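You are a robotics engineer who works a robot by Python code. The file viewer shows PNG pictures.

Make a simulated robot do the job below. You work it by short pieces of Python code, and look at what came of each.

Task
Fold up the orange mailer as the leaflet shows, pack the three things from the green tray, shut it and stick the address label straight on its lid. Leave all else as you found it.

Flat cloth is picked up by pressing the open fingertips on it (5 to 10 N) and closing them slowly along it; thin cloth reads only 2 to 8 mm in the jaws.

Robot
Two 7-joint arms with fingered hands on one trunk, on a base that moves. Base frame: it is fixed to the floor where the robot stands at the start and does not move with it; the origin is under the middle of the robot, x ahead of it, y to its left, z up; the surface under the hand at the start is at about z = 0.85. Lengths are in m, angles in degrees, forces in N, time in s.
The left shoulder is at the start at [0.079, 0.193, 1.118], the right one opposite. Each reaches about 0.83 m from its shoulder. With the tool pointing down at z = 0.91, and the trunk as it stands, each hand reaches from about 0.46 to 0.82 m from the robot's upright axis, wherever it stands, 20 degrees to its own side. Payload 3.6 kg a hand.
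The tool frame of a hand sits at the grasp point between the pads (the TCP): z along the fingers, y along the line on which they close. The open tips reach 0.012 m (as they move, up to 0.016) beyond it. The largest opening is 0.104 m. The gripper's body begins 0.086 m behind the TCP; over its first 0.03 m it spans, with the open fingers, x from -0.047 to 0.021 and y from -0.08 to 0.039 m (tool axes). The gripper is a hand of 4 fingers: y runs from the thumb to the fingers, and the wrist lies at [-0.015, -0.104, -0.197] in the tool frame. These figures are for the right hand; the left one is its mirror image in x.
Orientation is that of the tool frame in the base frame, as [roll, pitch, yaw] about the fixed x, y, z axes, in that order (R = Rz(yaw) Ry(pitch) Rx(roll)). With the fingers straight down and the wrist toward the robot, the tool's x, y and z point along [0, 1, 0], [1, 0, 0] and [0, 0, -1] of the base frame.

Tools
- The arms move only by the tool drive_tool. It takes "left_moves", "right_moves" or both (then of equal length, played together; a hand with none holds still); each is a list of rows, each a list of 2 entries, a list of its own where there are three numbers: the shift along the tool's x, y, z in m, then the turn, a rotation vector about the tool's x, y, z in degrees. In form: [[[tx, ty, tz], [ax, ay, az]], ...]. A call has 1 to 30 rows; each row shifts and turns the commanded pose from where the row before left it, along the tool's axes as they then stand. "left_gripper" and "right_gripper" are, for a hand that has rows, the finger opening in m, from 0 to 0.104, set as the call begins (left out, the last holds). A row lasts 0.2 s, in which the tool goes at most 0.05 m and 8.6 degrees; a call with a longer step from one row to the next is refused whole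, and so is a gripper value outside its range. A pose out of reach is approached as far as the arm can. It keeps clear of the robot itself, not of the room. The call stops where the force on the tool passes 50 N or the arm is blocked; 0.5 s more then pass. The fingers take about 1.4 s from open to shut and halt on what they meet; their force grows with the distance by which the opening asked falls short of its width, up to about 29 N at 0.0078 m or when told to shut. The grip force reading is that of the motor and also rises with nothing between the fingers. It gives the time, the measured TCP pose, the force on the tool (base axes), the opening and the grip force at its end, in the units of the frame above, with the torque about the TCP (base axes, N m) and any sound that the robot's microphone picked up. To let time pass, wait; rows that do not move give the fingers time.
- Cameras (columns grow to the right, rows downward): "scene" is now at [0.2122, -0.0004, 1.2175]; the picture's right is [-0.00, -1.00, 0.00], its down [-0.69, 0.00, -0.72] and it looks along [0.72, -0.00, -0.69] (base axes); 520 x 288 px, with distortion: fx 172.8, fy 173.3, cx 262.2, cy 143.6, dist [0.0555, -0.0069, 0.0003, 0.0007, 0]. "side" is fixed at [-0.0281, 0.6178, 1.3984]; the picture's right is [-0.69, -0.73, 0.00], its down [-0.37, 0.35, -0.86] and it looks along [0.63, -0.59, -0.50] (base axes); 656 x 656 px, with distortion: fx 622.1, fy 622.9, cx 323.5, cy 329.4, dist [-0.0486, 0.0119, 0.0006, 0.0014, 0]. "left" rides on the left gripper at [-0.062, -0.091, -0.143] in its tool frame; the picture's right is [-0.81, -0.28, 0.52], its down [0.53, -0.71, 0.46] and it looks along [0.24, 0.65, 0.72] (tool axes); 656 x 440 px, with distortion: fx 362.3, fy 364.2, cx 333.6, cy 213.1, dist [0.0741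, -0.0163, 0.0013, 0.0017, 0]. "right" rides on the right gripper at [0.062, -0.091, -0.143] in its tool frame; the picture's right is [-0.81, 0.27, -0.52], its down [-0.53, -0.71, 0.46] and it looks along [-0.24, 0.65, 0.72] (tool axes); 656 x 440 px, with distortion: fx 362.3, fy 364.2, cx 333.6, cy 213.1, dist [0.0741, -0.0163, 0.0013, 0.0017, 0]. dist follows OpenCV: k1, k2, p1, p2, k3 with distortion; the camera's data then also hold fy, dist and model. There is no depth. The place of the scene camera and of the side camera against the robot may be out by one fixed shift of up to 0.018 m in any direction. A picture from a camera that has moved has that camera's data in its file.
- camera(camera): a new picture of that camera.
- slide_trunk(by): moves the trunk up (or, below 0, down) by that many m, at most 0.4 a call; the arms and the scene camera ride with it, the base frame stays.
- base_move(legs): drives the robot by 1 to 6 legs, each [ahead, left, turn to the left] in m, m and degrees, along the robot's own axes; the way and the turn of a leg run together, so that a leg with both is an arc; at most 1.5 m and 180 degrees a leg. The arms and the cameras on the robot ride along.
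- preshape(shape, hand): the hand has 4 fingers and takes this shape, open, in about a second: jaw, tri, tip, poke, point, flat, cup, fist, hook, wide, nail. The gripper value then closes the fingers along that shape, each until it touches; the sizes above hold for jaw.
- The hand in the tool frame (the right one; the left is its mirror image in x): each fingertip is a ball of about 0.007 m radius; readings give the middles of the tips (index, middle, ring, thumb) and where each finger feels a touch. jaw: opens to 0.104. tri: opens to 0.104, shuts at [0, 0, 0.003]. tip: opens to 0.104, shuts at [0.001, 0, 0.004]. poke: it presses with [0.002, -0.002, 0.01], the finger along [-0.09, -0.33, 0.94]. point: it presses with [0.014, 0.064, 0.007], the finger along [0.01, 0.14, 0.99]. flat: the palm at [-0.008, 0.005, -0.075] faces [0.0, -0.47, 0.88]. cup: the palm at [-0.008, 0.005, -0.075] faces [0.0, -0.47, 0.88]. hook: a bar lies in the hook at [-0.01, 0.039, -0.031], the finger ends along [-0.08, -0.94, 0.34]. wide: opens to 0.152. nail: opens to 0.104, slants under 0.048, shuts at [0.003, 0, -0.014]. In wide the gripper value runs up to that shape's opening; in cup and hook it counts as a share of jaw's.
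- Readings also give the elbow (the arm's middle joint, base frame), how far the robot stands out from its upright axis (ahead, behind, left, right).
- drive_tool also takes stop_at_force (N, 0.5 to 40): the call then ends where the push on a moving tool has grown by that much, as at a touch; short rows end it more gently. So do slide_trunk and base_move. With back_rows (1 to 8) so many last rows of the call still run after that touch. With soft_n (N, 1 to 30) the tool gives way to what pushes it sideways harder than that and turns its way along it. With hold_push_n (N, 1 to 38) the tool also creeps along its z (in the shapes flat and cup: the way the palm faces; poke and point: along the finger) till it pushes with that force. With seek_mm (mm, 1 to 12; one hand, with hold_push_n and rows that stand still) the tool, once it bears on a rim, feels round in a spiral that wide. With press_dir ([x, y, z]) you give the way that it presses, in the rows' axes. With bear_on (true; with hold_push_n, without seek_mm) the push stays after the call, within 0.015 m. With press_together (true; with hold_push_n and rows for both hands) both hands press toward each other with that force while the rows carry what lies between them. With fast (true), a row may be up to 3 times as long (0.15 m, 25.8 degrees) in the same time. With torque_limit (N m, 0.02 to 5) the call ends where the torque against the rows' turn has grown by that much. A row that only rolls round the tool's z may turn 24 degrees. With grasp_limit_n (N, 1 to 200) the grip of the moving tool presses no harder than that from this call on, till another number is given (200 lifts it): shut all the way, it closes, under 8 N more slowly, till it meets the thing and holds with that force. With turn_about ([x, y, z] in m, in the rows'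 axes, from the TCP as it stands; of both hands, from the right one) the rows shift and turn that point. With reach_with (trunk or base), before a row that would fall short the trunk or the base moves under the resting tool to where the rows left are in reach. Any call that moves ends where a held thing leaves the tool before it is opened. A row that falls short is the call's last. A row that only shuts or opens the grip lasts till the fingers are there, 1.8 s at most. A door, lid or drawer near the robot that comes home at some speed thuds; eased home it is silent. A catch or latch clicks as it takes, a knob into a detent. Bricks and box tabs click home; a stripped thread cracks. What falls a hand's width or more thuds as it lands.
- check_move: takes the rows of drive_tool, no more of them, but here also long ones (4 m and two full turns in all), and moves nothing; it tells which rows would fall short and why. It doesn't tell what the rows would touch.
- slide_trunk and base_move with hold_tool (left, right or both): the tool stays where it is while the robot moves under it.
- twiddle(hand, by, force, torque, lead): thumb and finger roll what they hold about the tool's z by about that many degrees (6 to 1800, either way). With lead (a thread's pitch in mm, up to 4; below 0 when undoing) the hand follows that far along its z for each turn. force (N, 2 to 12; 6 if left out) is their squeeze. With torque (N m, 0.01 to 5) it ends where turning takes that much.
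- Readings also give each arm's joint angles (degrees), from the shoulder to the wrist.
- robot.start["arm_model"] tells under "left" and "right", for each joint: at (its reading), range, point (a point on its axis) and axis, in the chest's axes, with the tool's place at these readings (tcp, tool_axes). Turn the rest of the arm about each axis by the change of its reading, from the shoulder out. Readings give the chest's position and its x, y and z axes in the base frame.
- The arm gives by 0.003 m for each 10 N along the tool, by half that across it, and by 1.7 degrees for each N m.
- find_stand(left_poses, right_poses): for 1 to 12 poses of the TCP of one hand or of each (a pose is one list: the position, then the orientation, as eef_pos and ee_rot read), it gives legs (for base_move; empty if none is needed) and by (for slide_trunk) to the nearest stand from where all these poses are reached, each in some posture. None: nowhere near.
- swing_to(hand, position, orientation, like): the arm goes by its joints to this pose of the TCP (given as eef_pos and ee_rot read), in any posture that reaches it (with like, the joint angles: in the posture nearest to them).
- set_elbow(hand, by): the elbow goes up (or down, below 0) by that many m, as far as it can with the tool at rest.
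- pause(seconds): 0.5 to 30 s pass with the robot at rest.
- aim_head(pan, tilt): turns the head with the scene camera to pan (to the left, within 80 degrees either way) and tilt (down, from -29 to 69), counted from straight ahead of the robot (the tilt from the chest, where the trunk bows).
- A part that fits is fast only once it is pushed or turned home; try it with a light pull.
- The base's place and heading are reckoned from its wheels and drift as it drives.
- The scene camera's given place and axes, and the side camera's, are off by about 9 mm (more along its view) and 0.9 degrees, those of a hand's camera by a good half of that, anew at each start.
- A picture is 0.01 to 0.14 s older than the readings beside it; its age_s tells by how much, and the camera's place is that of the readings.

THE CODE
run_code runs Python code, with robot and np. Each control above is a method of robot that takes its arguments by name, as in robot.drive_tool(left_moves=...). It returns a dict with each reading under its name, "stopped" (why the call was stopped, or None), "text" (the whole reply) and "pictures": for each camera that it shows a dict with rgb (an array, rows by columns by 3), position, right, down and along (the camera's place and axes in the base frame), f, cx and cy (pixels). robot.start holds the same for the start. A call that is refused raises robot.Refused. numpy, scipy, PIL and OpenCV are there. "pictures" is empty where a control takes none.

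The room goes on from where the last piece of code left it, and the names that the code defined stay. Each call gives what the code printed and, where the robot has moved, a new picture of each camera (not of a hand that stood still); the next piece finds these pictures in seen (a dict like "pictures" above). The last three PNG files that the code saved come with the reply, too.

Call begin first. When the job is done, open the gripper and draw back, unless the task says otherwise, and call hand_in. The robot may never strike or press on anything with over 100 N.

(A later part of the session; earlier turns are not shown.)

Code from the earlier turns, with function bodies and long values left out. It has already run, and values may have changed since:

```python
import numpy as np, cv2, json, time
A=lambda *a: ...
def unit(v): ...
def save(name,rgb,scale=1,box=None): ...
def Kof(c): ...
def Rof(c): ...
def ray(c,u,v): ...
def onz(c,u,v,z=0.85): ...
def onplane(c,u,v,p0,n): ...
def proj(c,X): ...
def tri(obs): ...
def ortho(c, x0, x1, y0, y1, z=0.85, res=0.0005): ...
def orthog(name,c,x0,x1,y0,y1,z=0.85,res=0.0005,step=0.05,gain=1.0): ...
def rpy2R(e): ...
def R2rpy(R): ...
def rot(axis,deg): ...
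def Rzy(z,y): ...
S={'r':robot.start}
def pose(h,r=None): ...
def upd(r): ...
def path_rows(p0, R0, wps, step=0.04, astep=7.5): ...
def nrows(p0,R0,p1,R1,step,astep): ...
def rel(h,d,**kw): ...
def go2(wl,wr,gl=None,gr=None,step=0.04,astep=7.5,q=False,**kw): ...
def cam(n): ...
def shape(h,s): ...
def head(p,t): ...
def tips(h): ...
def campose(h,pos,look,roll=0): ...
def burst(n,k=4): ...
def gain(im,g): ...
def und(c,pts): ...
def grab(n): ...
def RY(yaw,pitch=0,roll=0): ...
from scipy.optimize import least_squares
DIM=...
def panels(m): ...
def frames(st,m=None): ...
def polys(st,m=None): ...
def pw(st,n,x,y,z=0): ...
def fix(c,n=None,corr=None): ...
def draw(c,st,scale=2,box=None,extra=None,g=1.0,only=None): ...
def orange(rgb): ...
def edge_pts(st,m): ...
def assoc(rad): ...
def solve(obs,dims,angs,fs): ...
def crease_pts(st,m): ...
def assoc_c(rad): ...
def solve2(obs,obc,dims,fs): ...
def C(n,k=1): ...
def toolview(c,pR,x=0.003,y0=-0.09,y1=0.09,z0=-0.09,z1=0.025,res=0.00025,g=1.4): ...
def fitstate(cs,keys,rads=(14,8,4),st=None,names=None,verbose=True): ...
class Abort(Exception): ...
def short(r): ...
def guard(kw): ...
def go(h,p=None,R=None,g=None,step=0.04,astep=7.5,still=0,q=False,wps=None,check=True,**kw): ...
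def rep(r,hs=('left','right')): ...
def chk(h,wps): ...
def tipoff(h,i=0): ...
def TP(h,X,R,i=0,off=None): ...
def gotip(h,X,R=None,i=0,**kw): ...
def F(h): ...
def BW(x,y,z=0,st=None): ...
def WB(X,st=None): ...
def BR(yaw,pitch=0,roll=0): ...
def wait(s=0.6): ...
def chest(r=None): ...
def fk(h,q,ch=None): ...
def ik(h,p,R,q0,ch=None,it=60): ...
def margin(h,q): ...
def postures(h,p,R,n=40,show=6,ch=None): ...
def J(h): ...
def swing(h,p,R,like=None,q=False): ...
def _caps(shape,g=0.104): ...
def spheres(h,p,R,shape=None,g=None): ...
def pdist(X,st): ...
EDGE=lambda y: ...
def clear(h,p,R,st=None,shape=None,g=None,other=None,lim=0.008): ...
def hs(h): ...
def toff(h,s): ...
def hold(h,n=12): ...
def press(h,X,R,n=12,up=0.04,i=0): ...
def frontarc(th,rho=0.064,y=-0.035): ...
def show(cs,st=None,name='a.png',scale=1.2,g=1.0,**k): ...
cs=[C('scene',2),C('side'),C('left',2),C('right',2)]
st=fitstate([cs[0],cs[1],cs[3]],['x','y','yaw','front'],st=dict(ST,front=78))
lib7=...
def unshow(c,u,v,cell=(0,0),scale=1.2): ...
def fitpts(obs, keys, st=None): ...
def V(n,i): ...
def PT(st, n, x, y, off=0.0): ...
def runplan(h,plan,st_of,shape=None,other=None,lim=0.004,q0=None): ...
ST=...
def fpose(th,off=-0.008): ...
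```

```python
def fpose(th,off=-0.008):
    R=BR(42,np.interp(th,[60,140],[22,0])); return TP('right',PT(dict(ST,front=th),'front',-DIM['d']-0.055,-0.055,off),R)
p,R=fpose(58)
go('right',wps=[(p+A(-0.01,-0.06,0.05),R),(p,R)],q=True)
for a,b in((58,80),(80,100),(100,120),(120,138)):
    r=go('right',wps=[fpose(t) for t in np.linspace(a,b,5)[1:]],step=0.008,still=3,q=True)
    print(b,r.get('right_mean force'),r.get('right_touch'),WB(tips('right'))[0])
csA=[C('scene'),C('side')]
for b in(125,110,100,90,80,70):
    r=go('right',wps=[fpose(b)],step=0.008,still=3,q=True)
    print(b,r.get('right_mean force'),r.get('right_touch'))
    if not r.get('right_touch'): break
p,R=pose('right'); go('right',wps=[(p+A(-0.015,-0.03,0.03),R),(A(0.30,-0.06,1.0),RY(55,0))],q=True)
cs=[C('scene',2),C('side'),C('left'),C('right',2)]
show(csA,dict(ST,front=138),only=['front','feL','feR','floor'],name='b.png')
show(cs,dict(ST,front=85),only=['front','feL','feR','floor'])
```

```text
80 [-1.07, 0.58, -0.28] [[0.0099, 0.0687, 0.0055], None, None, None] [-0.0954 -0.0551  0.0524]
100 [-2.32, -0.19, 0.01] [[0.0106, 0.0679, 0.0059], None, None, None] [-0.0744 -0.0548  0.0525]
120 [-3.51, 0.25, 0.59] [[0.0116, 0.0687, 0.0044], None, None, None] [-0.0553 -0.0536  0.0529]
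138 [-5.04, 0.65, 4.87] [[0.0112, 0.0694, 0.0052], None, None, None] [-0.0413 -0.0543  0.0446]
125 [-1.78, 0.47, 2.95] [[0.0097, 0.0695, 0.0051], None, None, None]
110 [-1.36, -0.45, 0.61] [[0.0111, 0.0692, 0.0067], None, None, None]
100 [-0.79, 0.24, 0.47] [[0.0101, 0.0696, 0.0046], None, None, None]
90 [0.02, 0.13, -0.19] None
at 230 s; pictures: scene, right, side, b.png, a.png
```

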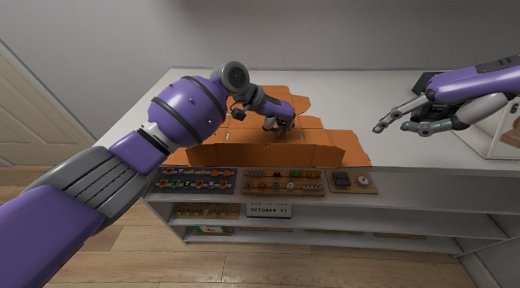

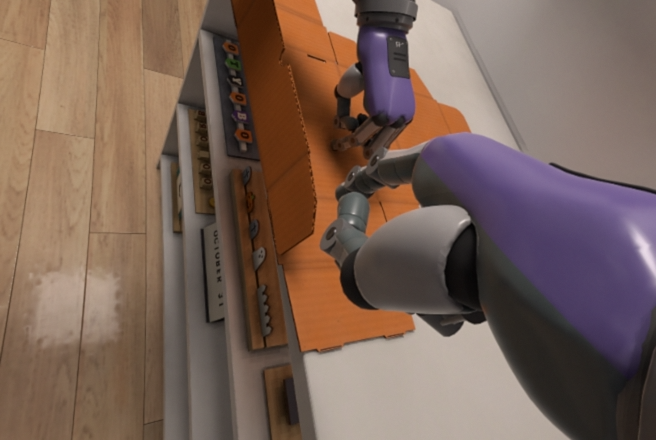

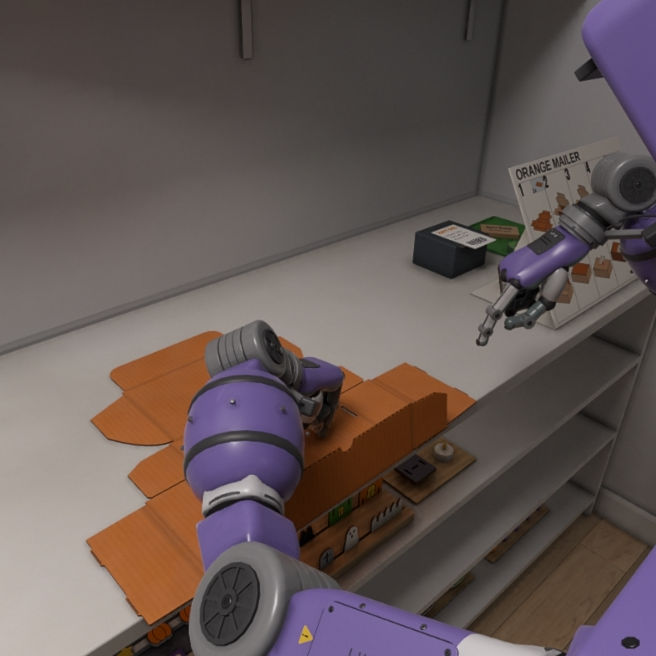

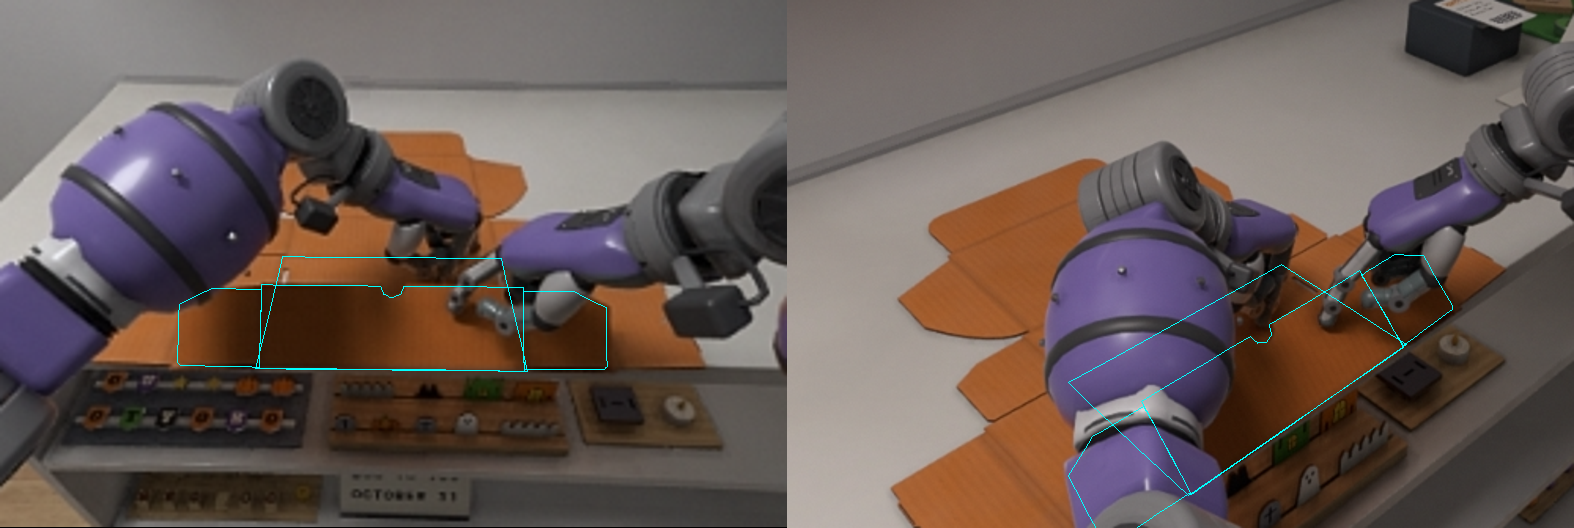

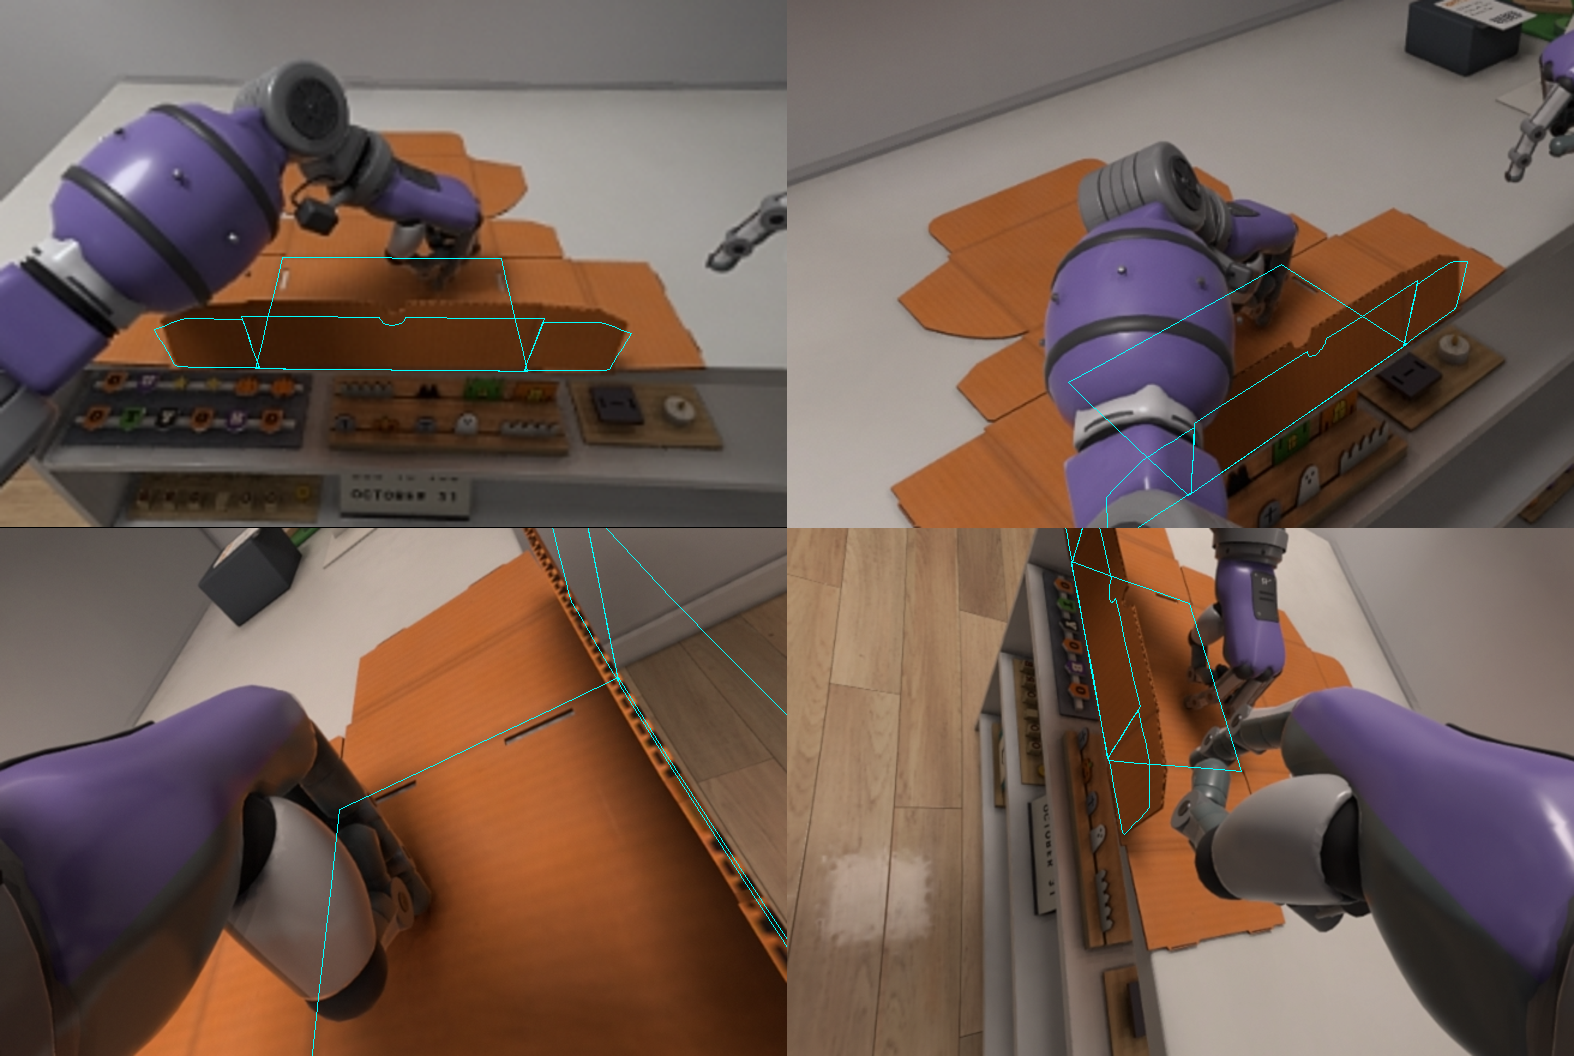

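```python
ST=fitpts([(cs[0],'front',V('front',4),unshow(cs[0],395,310)),(cs[0],'feL',V('feL',3),unshow(cs[0],161,316)),(cs[0],'feR',V('feR',3),unshow(cs[0],626,321)),(cs[1],'feR',V('feR',3),unshow(cs[1],1458,255,(1,0)))],['front'],dict(ST,front=95))
print(S['r']['robot x, y, heading'],chest())
def chest_at(x,y,hd):
    b=S['r']['robot x, y, heading']; pc,Rc=chest(); R0=rot([0,0,1],b[2]); R1=rot([0,0,1],hd)
    return A(x,y,0)+R1@R0.T@(pc-A(b[0],b[1],0)),R1@R0.T@Rc
def bestm(h,pr,ch,q0=[100,25,-50,70,55,-70,10]):
    out=[]
    for q in (q0,[60,50,-35,125,55,-60,10],[95,20,-55,60,85,-70,-45]):
        qq,e=ik(h,*pr,q,ch); out.append((margin(h,qq) if e<1e-3 else -e*1000,qq))
    return max(out,key=lambda x:x[0])
tests=[('left',TP('left',BW(0.14,0.09,0.012),BR(-90,18),off=toff('left','flat'))),
 ('left',TP('left',BW(0.14,0.22,0.012),BR(-90,18),off=toff('left','flat'))),
 ('left',TP('left',BW(0.09,0.07,0.08),BR(-95,10),off=toff('left','point'))),
 ('right',(BW(-0.07,-0.025,0.055),BR(0,-15))),('right',(BW(-0.045,-0.025,0.17),BR(0,-25))),
 ('right',(BW(0.0,0.05,0.01),BR(70,10))),('right',(BW(-0.04,-0.15,0.01),BR(80,33)))]
for b in [(-0.147,0.21,0),(-0.03,0.21,0),(-0.05,0.28,-20),(-0.07,0.33,-25),(-0.08,0.25,-25),(-0.06,0.38,-30)]:
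    ch=chest_at(*b); print(b,[round(bestm(h,pr,ch)[0]) for h,pr in tests],[bestm(h,pr,ch)[1][3].round() for h,pr in tests])
```

```text
{'front': 97.9} res [-0.9  1.  -0.4  0.8  0.   0.5 -1.3  0.4]
[-0.1475, 0.21, -0.5] (array([-0.0885,  0.2087,  1.1292]), array([[ 0.8535,  0.0062,  0.5211],
       [-0.0051,  1.    , -0.0034],
       [-0.5211,  0.0002,  0.8535]]))
(-0.147, 0.21, 0) [-65, -100, -36, 10, 2, 45, 46] [np.float64(10.0), np.float64(9.0), np.float64(3.0), np.float64(106.0), np.float64(84.0), np.float64(84.0), np.float64(83.0)]
(-0.03, 0.21, 0) [29, -13, 25, 1, 1, 29, 33] [np.float64(50.0), np.float64(23.0), np.float64(70.0), np.float64(131.0), np.float64(113.0), np.float64(115.0), np.float64(111.0)]
(-0.05, 0.28, -20) [42, 27, 34, 8, 1, 37, 37] [np.float64(71.0), np.float64(51.0), np.float64(85.0), np.float64(117.0), np.float64(96.0), np.float64(95.0), np.float64(84.0)]
(-0.07, 0.33, -25) [45, 33, 37, 14, 5, 34, 27] [np.float64(71.0), np.float64(56.0), np.float64(83.0), np.float64(110.0), np.float64(88.0), np.float64(84.0), np.float64(63.0)]
(-0.08, 0.25, -25) [37, 15, 32, 11, 5, 23, 37] [np.float64(60.0), np.float64(22.0), np.float64(78.0), np.float64(103.0), np.float64(80.0), np.float64(79.0), np.float64(73.0)]
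(-0.06, 0.38, -30) [51, 37, 42, 17, 7, 33, 18] [np.float64(80.0), np.float64(70.0), np.float64(90.0), np.float64(108.0), np.float64(86.0), np.float64(80.0), np.float64(46.0)]
at 230 s; pictures: none, as the robot has not moved
```

```python
rel('left',[0,0,0.04],step=0.02,q=True)
go('left',[0.42,0.42,1.08],RY(-20),q=True)
go('right',[0.33,-0.03,1.08],RY(35),q=True)
shape('left','jaw'); shape('right','jaw')
r=upd(robot.base_move(legs=[[0.0,0.12,0],[0.0775,0,0],[0,0,-24.5]])); rep(r); print(r['robot x, y, heading'],r['stands out'])
go('left',[0.50,0.46,1.06],RY(-45,-5),g=0.104,q=True)
go('right',[0.43,-0.04,1.06],RY(35,-5),g=0.104,q=True)
head(10,45)
def look(k=2): return [C('scene',k),C('side'),C('left',k),C('right',k)]
cs=look()
FLATN=['slot','in','be','wing','tuck']
st=fitstate([cs[0],cs[2],cs[3]],['x','y','yaw'],names=FLATN)
show(cs,st)
```

```text
left [0.5356, 0.2879, 1.0795] [-179.7, -0.2, 46.1] F [-0.4, -1.7, 0.0] w 0.1031 g 0.0
  right [0.2681, -0.0857, 1.0796] [179.8, -0.2, 100.8] F [0.4, -0.4, 0.0] w 0.103 g 0.1
[-0.0673, 0.3316, -24.7] [0.645, 0.273, 0.485, 0.523]
fit {'x': 0.4306, 'y': 0.207, 'yaw': -0.1} med 0.36 n 221
at 244 s; pictures: scene, right, left, side, a.png
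```

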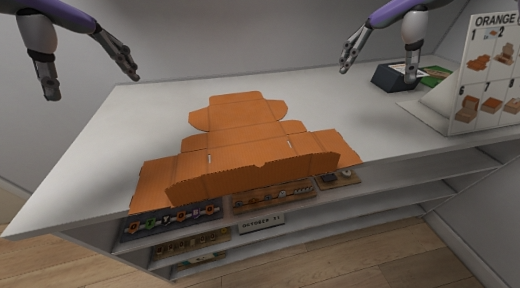

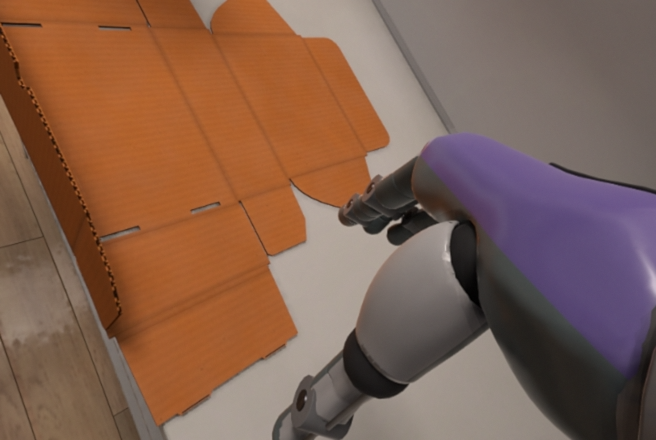

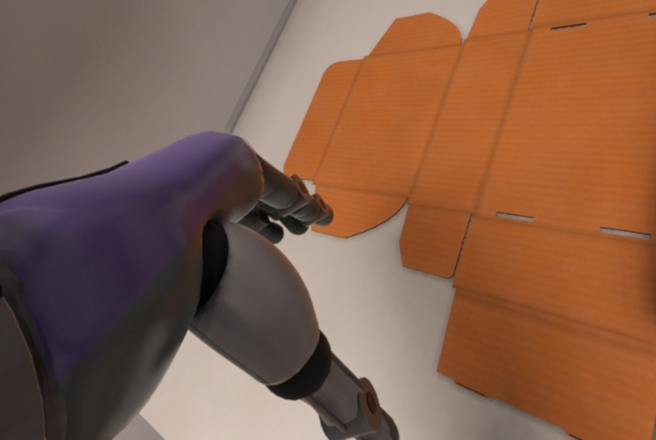

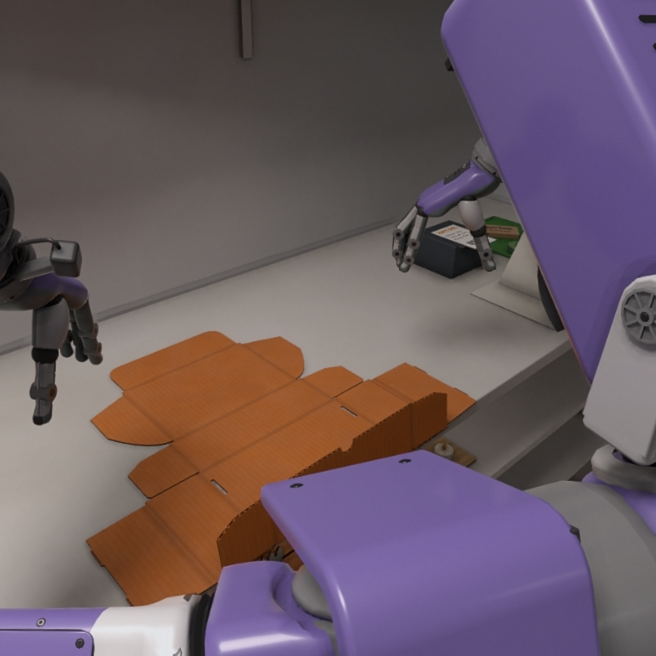

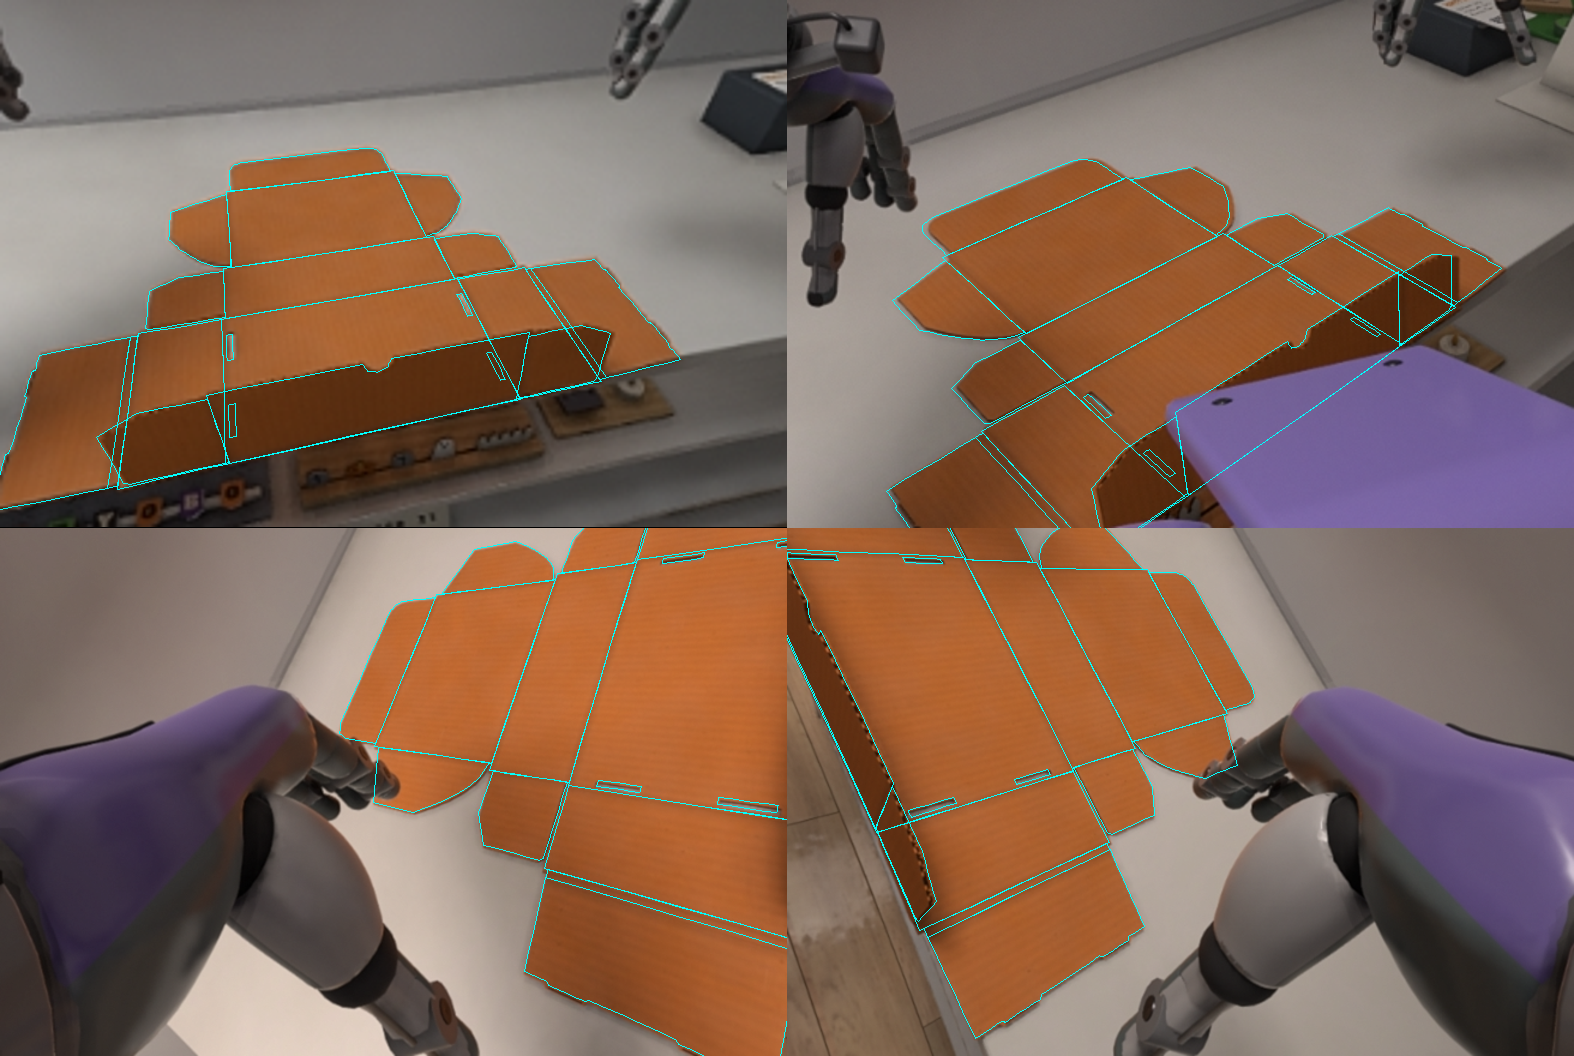

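```python
def resid(st):
    # re-anchor the fixed side camera to the odometry frame from the blank's pose
    pass
ST=st
shape('left','flat')
Rf=BR(-90,16)
pl=TP('left',BW(0.15,0.24,0.03),Rf,off=toff('left','flat'))
go('left',wps=[(pl[0]+A(0,0,0.08),Rf),pl],q=True); print(J('left'),S['r']['left_elbow'])
Rg=BR(0,-10); pg=PT(ST,'front',-DIM['d']-0.052,0.008)
go('right',wps=[(A(0.37,0.05,1.04),BR(15,-8)),(pg+A(0,0,0.07),Rg)],g=0.04,q=True)
go('right',pg,Rg,step=0.015,q=True)
r=go('right',g=0.0,still=4,grasp_limit_n=15)
print(J('right'))
r=go('right',pg+A(0.04,0,0.11),BR(0,-16),step=0.012)
cs=look()
show(cs,None)
```

```text
[ 69.4  64.5 -28.2  52.1 120.1 -87.4 -91.4] [0.297, 0.6792, 1.024]
  right [0.3615, 0.215, 0.9032] [-169.8, 0.0, 90.1] F [-0.3, 0.1, -0.2] w 0.0002 g 15.2
  * left_mean force : [-0.1, -0.01, -0.1]
  * right_mean force : [-0.01, 0.12, 0.04]
  * right_touch : [[0.0078, -0.0008, 0.0043], [-0.0106, -0.001, 0.0044], [-0.028, -0.0022, 0.0007], [-0.0005, -0.0042, 0.0015]]
[106.9  15.2 -75.8 113.1  55.4 -94.5  66. ]
  right [0.3998, 0.2143, 1.0113] [-164.1, 0.3, 89.8] F [0.9, 0.5, -0.8] w 0.0001 g 14.6
  * right_touch : [[0.0047, 0.0003, 0.0028], [-0.0105, -0.0009, 0.0023], [-0.0279, -0.0022, 0.0002], [-0.0004, -0.0032, 0.0031]]
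at 256 s; pictures: scene, right, left, side, a.png
```

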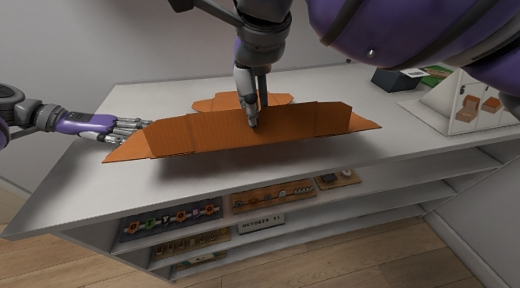

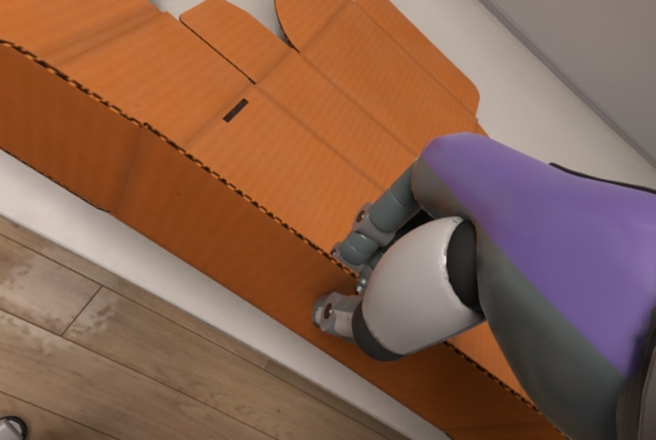

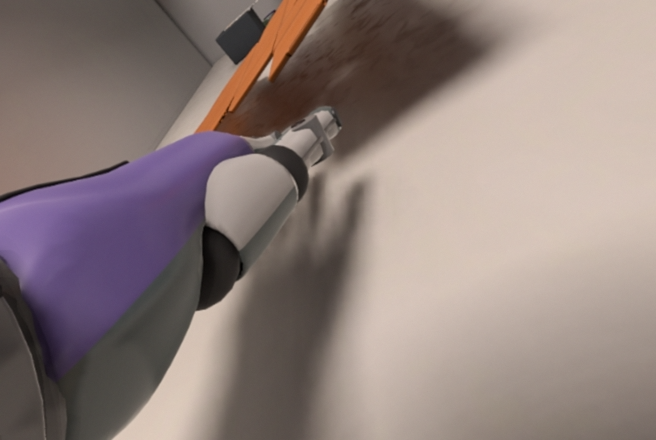

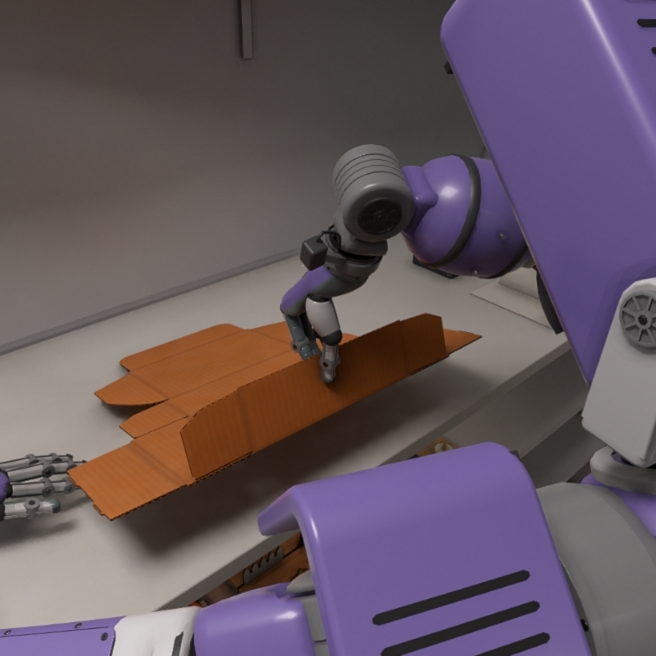

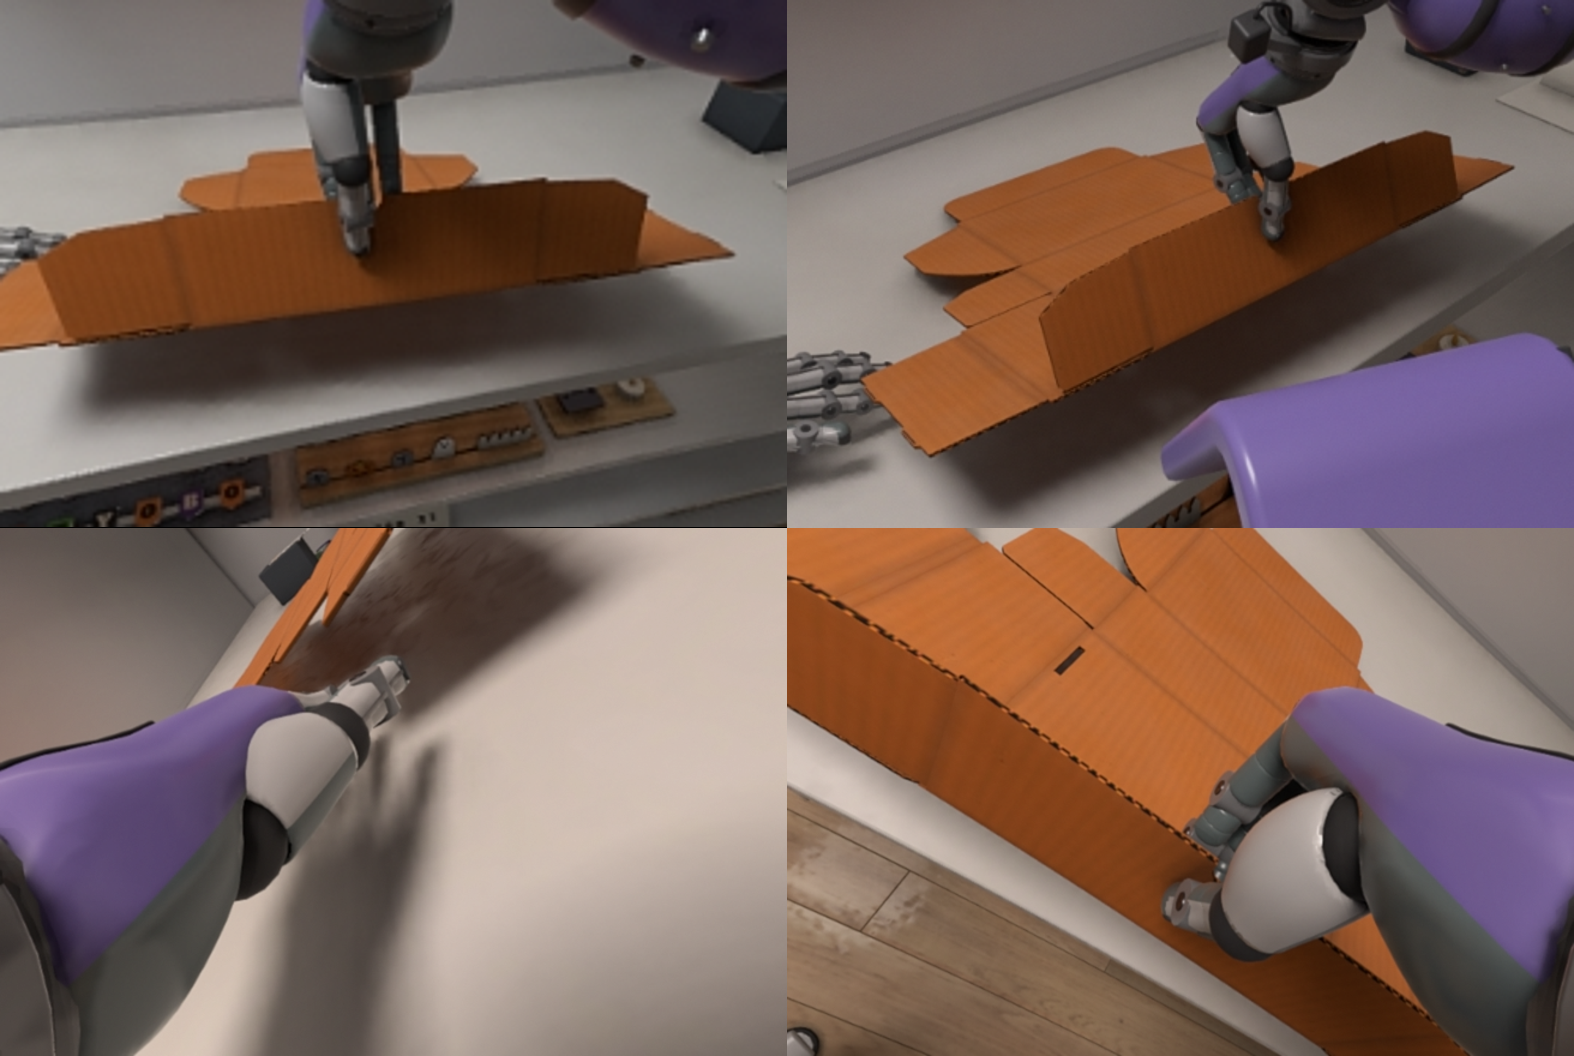

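```python
sc,sd,cl,cr=cs
def U(i,u,v): return unshow(cs[i],u,v,[(0,0),(1,0),(0,1),(1,1)][i])
obs=[(sc,'inR',V('inR',1),U(0,734,254)),(sc,'feR',V('feR',3),U(0,647,196)),(sc,'feL',V('feL',3),U(0,39,257)),(sc,'wingL',V('wingL',5),U(0,186,180)),(sc,'wingR',V('wingR',5),U(0,464,155)),
(sd,'inL',V('inL',1),U(1,932,455)),(sd,'inL',V('inL',10),U(1,862,379)),(sd,'inR',V('inR',1),U(1,1513,167)),(sd,'beL',V('beL',3),U(1,944,309)),(sd,'wingL',V('wingL',5),U(1,904,256)),(sd,'wingL',V('wingL',4),U(1,917,272)),(sd,'front',V('front',1),U(1,1130,247)),(sd,'front',V('front',7),U(1,1385,142)),(sd,'tuck',V('tuck',2),U(1,946,206)),
(cr,'beL',V('beL',0),U(3,1093,626)),(cr,'back',V('back',1),U(3,1142,590)),(cr,'front',V('front',1),U(3,960,678)),(cr,'beL',V('beL',2),U(3,1003,547))]
stl=fitpts(obs,['x','y','z','yaw','pitch','back','lid','sideL','sideR','front'],dict(ST,z=0.92,pitch=18,back=5,lid=5))
for n in('back','beL','wingL','inL','tuck'): print(n,polys(stl)[n][[0,1,3]].round(3).tolist())
show(cs,stl)
```

```text
{'x': 0.4511, 'y': 0.202, 'z': 0.9451, 'yaw': -4.2, 'pitch': 16.4, 'back': 0.4, 'lid': 3.2, 'sideL': 0.0, 'sideR': -0.6, 'front': 90.1} res [ 3.   1.6  2.1 -0.3 -3.9  0.6 -0.1  0.2  0.8  0.6 -3.9  1.1 -2.8  1.   1.6 -0.5 -2.1  0.4 -2.1  0.7  2.8  1.3  0.2  0.8  0.1 -1.3 -2.5 -0.3  3.1  3.  -1.7
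 -2.1  2.   1.4  0.3 -1. ]
back [[0.533, 0.314, 0.923], [0.605, 0.308, 0.903], [0.516, 0.08, 0.923]]
beL [[0.535, 0.314, 0.923], [0.541, 0.383, 0.923], [0.593, 0.382, 0.908]]
wingL [[0.606, 0.3, 0.902], [0.612, 0.317, 0.901], [0.647, 0.348, 0.894]]
inL [[0.395, 0.409, 0.966], [0.403, 0.482, 0.965], [0.422, 0.482, 0.96]]
tuck [[0.75, 0.285, 0.869], [0.798, 0.282, 0.858], [0.816, 0.26, 0.854]]
at 256 s; pictures: a.png
```

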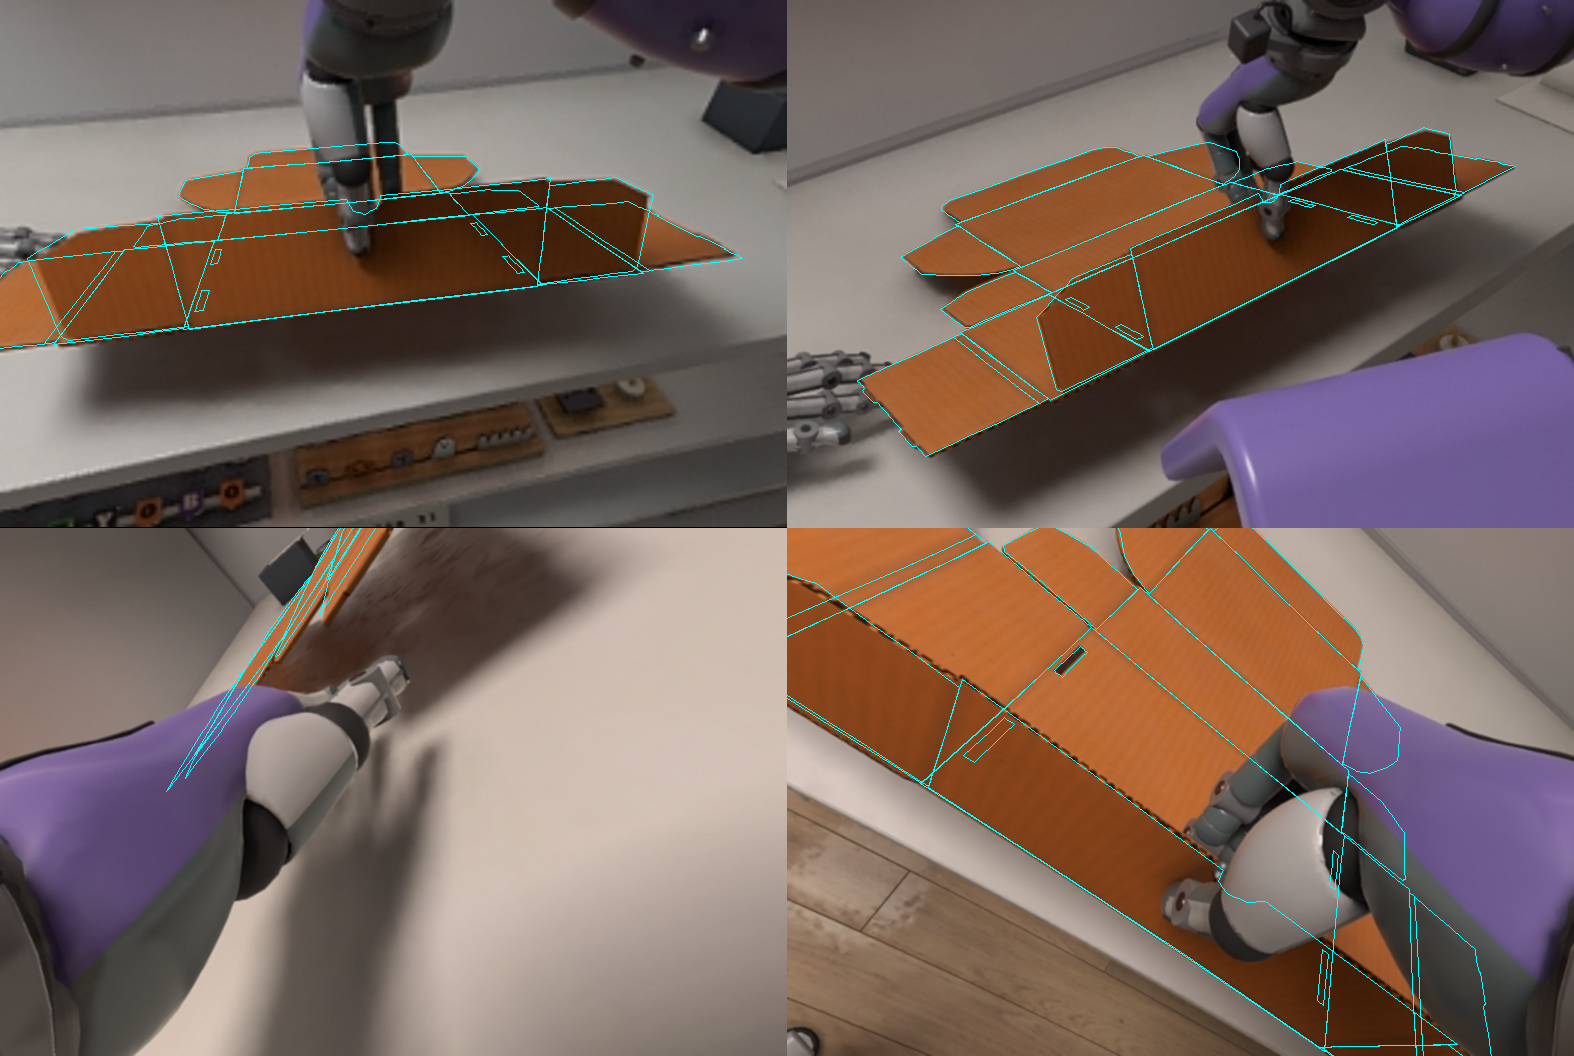

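```python
MID=toff('left','flat')
stf=dict(ST,x=0.455,y=0.202,yaw=-4.2)
Ri=RY(-90,20)
for X in ([0.625,0.42,0.864],[0.625,0.35,0.864],[0.625,0.28,0.864]):
    runplan('left',[(X,TP('left',X,Ri,off=MID))],lambda k:stl,lim=0.012)
def bpose(th,roll,pitch,rho=0.095,y=0.085,yaw=-88):
    s=dict(stf,back=th); R=rot(rot([0,0,1],stf['yaw'])@A(0,-1,0),roll)@RY(stf['yaw']+yaw,pitch)
    return TP('left',PT(s,'back',DIM['d']+rho,y,-0.012),R,off=MID)
runplan('left',[(t,bpose(t,np.interp(t,[20,60,100],[12,40,45]),np.interp(t,[20,60,100],[22,22,22]),yaw=np.interp(t,[20,60,100],[-88,-92,-98]))) for t in(20,30,45,60,75,90,100)],lambda t:dict(stf,back=t),lim=0.006)
```

```text
[0.625, 0.42, 0.864] m9  [0.37 0.58 1.04] ['table/index 5', 'table/mid 6', 'table/ring 3']
[0.625, 0.35, 0.864] m30  [0.34 0.6  1.  ] ['table/index 5', 'table/mid 6', 'table/ring 3']
[0.625, 0.28, 0.864] m38  [0.34 0.59 0.99] ['beL/index 4', 'beL/palm -2', 'wingL/mid 2', 'wingL/ring -3', 'table/index 5', 'table/mid 6', 'table/ring 3']
20 m42  [0.34 0.58 0.98] ['back/index -7', 'lid/index -4', 'lid/mid -5', 'lid/ring 2', 'beL/index -4', 'beL/thbase -7', 'beL/thtip -3', 'beL/thumb -5', 'wingL/index -4', 'wingL/mid -8', 'wingL/ring -7']
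30 m46  [0.33 0.6  0.98] ['back/index -7', 'lid/index -4', 'lid/mid -5', 'lid/ring 3', 'beL/index -3', 'beL/thbase -4', 'beL/thtip -1', 'beL/thumb -3', 'wingL/index -5', 'wingL/mid -8', 'wingL/ring -9']
45 m50  [0.32 0.63 0.98] ['back/index -7', 'lid/index -6', 'lid/mid -5', 'lid/ring 5', 'beL/index -2', 'beL/thbase 1', 'beL/thtip 2', 'beL/thumb -1', 'wingL/index -7', 'wingL/mid -8', 'wingL/palm 5', 'wingL/ring -8']
60 m49  [0.3  0.65 0.98] ['back/index -6', 'lid/index -7', 'lid/mid -5', 'beL/index -0', 'beL/thbase 5', 'beL/thtip 4', 'beL/thumb 1', 'wingL/index -8', 'wingL/mid -8', 'wingL/palm 1', 'wingL/ring -8']
75 m49  [0.29 0.67 0.99] ['back/index -6', 'lid/index -9', 'lid/mid -3', 'beL/index 4', 'wingL/index -7', 'wingL/mid -8', 'wingL/palm -7', 'wingL/ring -8']
90 m49  [0.28 0.68 1.  ] ['back/index -3', 'lid/index -6', 'lid/mid -1', 'wingL/index -5', 'wingL/mid -9', 'wingL/palm -2', 'wingL/ring 1']
100 m48  [0.27 0.69 1.01] ['back/index 0', 'lid/index -5', 'lid/mid 1', 'wingL/index -4', 'wingL/mid -4', 'wingL/palm -2']
at 256 s; pictures: none, as the robot has not moved
```

```python
p,R=pose('right')
go('right',p+A(0.008,0,0.03),R,step=0.012,q=True)
go('left',wps=[TP('left',[0.615,0.42,0.866],Ri,off=MID),TP('left',[0.615,0.28,0.865],Ri,off=MID)],step=0.02)
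print(tips('left'))
c1=C('side')
r=go('right',wps=[(A(0.392,p[1],0.96),BR(0,-11)),(A(0.384,p[1],0.915),BR(0,-6))],step=0.01)
cs=look(); show([c1]+cs[1:3]+[cs[0]],None)
```

```text
left [0.603, 0.3716, 0.8141] [160.1, 0.1, -0.2] F [0.3, -0.1, 0.2] w 0.0 g 0.1
  * right_touch : [[0.0059, 0.0007, 0.0042], [-0.0102, -0.0011, 0.0026], [-0.0269, -0.0015, -0.0001], [0.0, -0.0021, 0.0032]]
[[0.5906 0.2915 0.865 ]
 [0.6131 0.2789 0.8687]
 [0.6352 0.2884 0.8698]
 [0.5624 0.3355 0.877 ]]
  right [0.3839, 0.2154, 0.9149] [-173.8, -0.4, 90.2] F [-0.1, -1.1, 1.0] w 0.0002 g 15.3
  * right_touch : [[0.0057, -0.0003, 0.0045], [-0.0102, -0.0011, 0.0042], [-0.0272, -0.0025, 0.0001], [0.0002, -0.0027, 0.0015]]
at 263 s; pictures: scene, right, left, side, a.png
```

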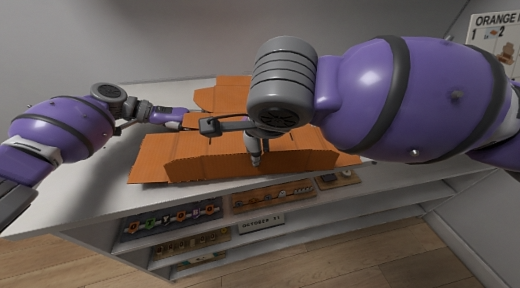

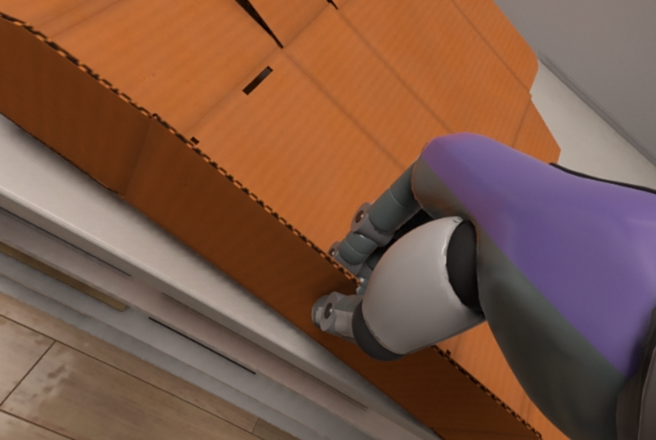

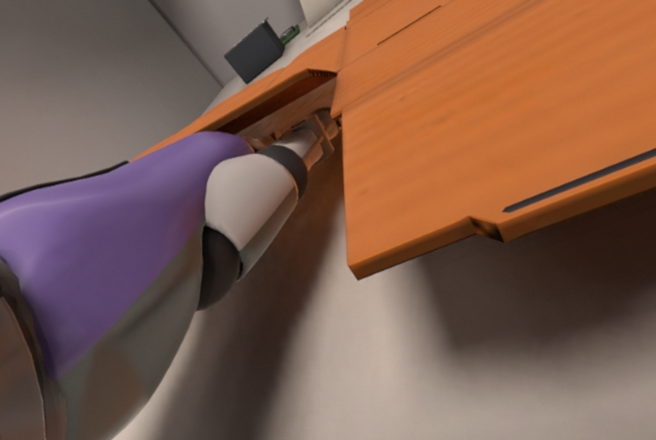

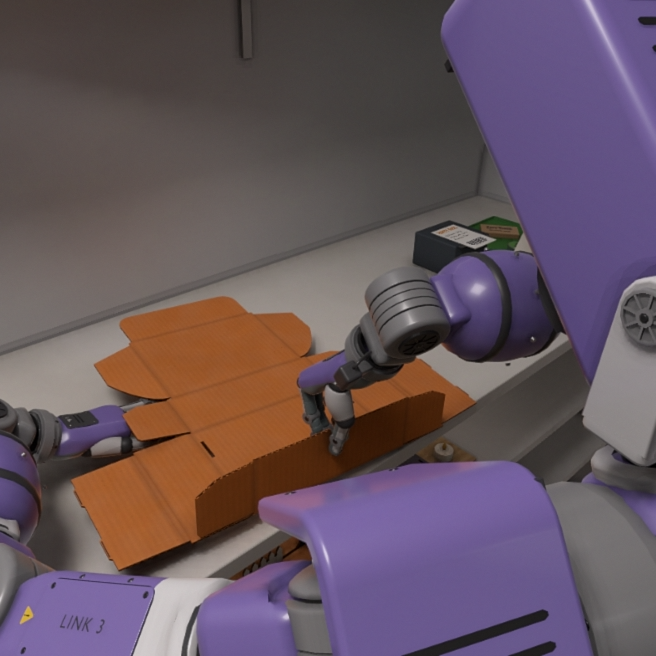

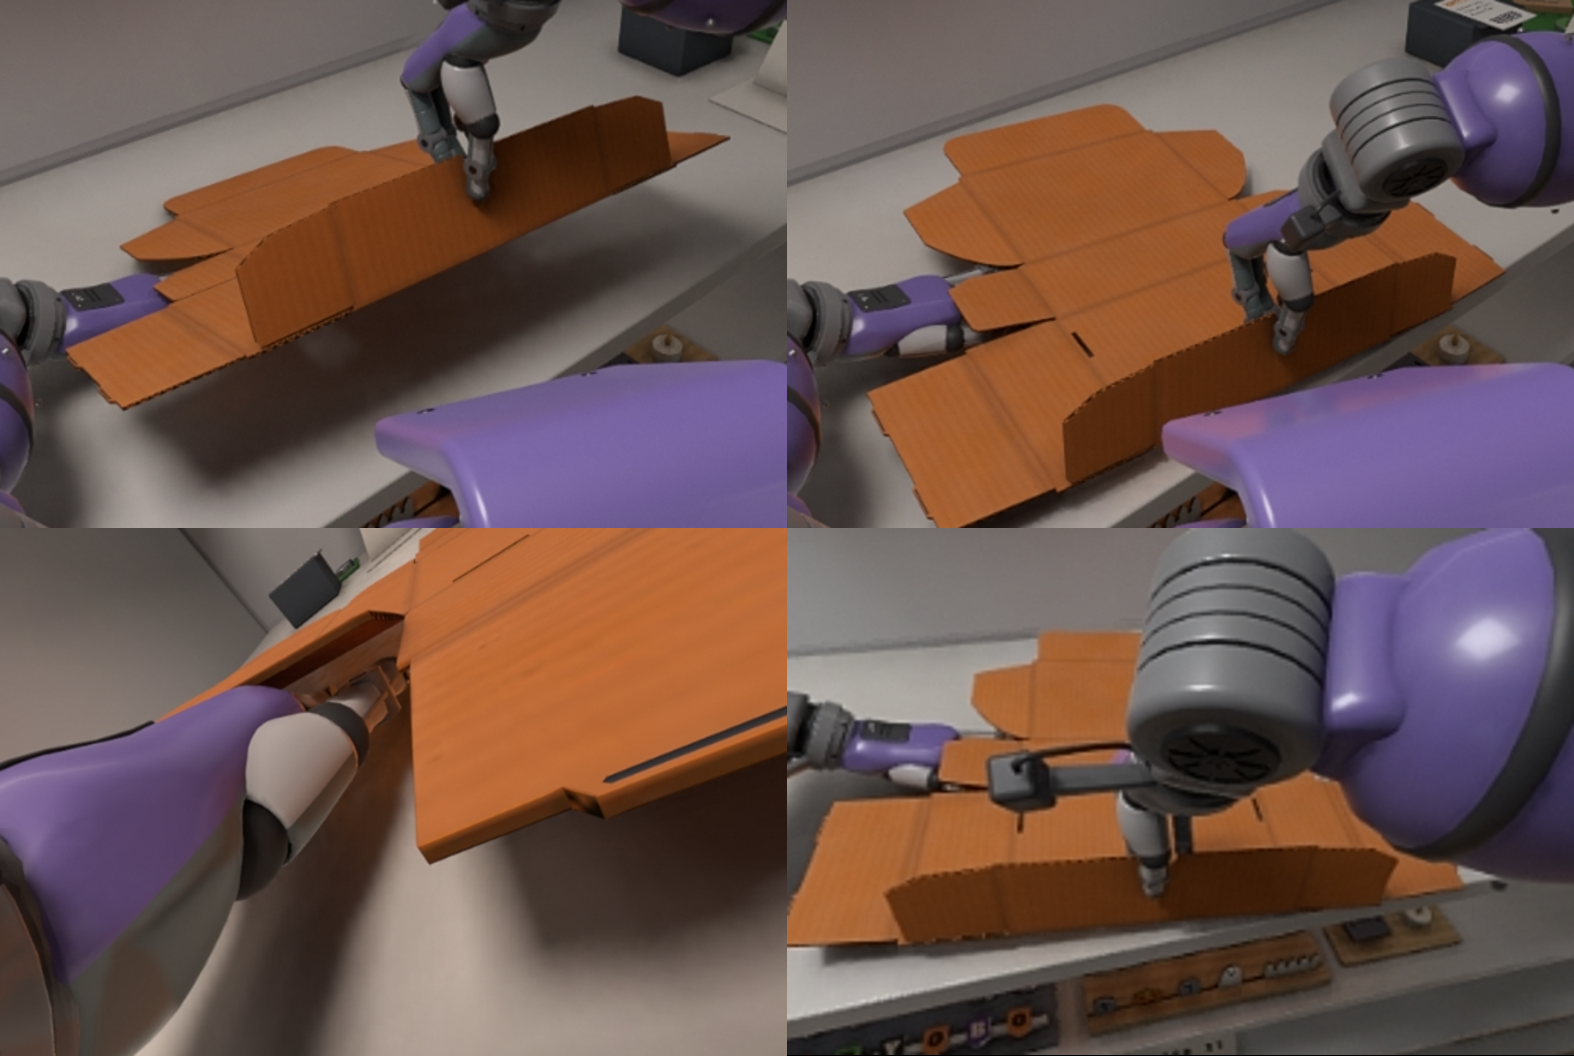

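```python
go('right',g=0.04,still=4,q=True)
p,R=pose('right')
go('right',wps=[(p+A(0,0,0.07),R),(A(0.40,0.03,1.05),RY(45,0))],q=True)
shape('right','poke')
cs=look()
st=fitstate([cs[0],cs[1],cs[3]],['x','y','z','yaw','pitch','roll'],st=dict(stl,x=0.452,y=0.2,z=0.872,pitch=-7,roll=4,yaw=-4,back=0,lid=0,front=97),names=FLATN,rads=(24,16,8,4))
show(cs,st)
```

```text
fit {'x': 0.4516, 'y': 0.1974, 'z': 0.8803, 'yaw': -5.8, 'pitch': 0.2, 'roll': 7.9} med 0.47 n 201
at 269 s; pictures: scene, right, side, a.png
```

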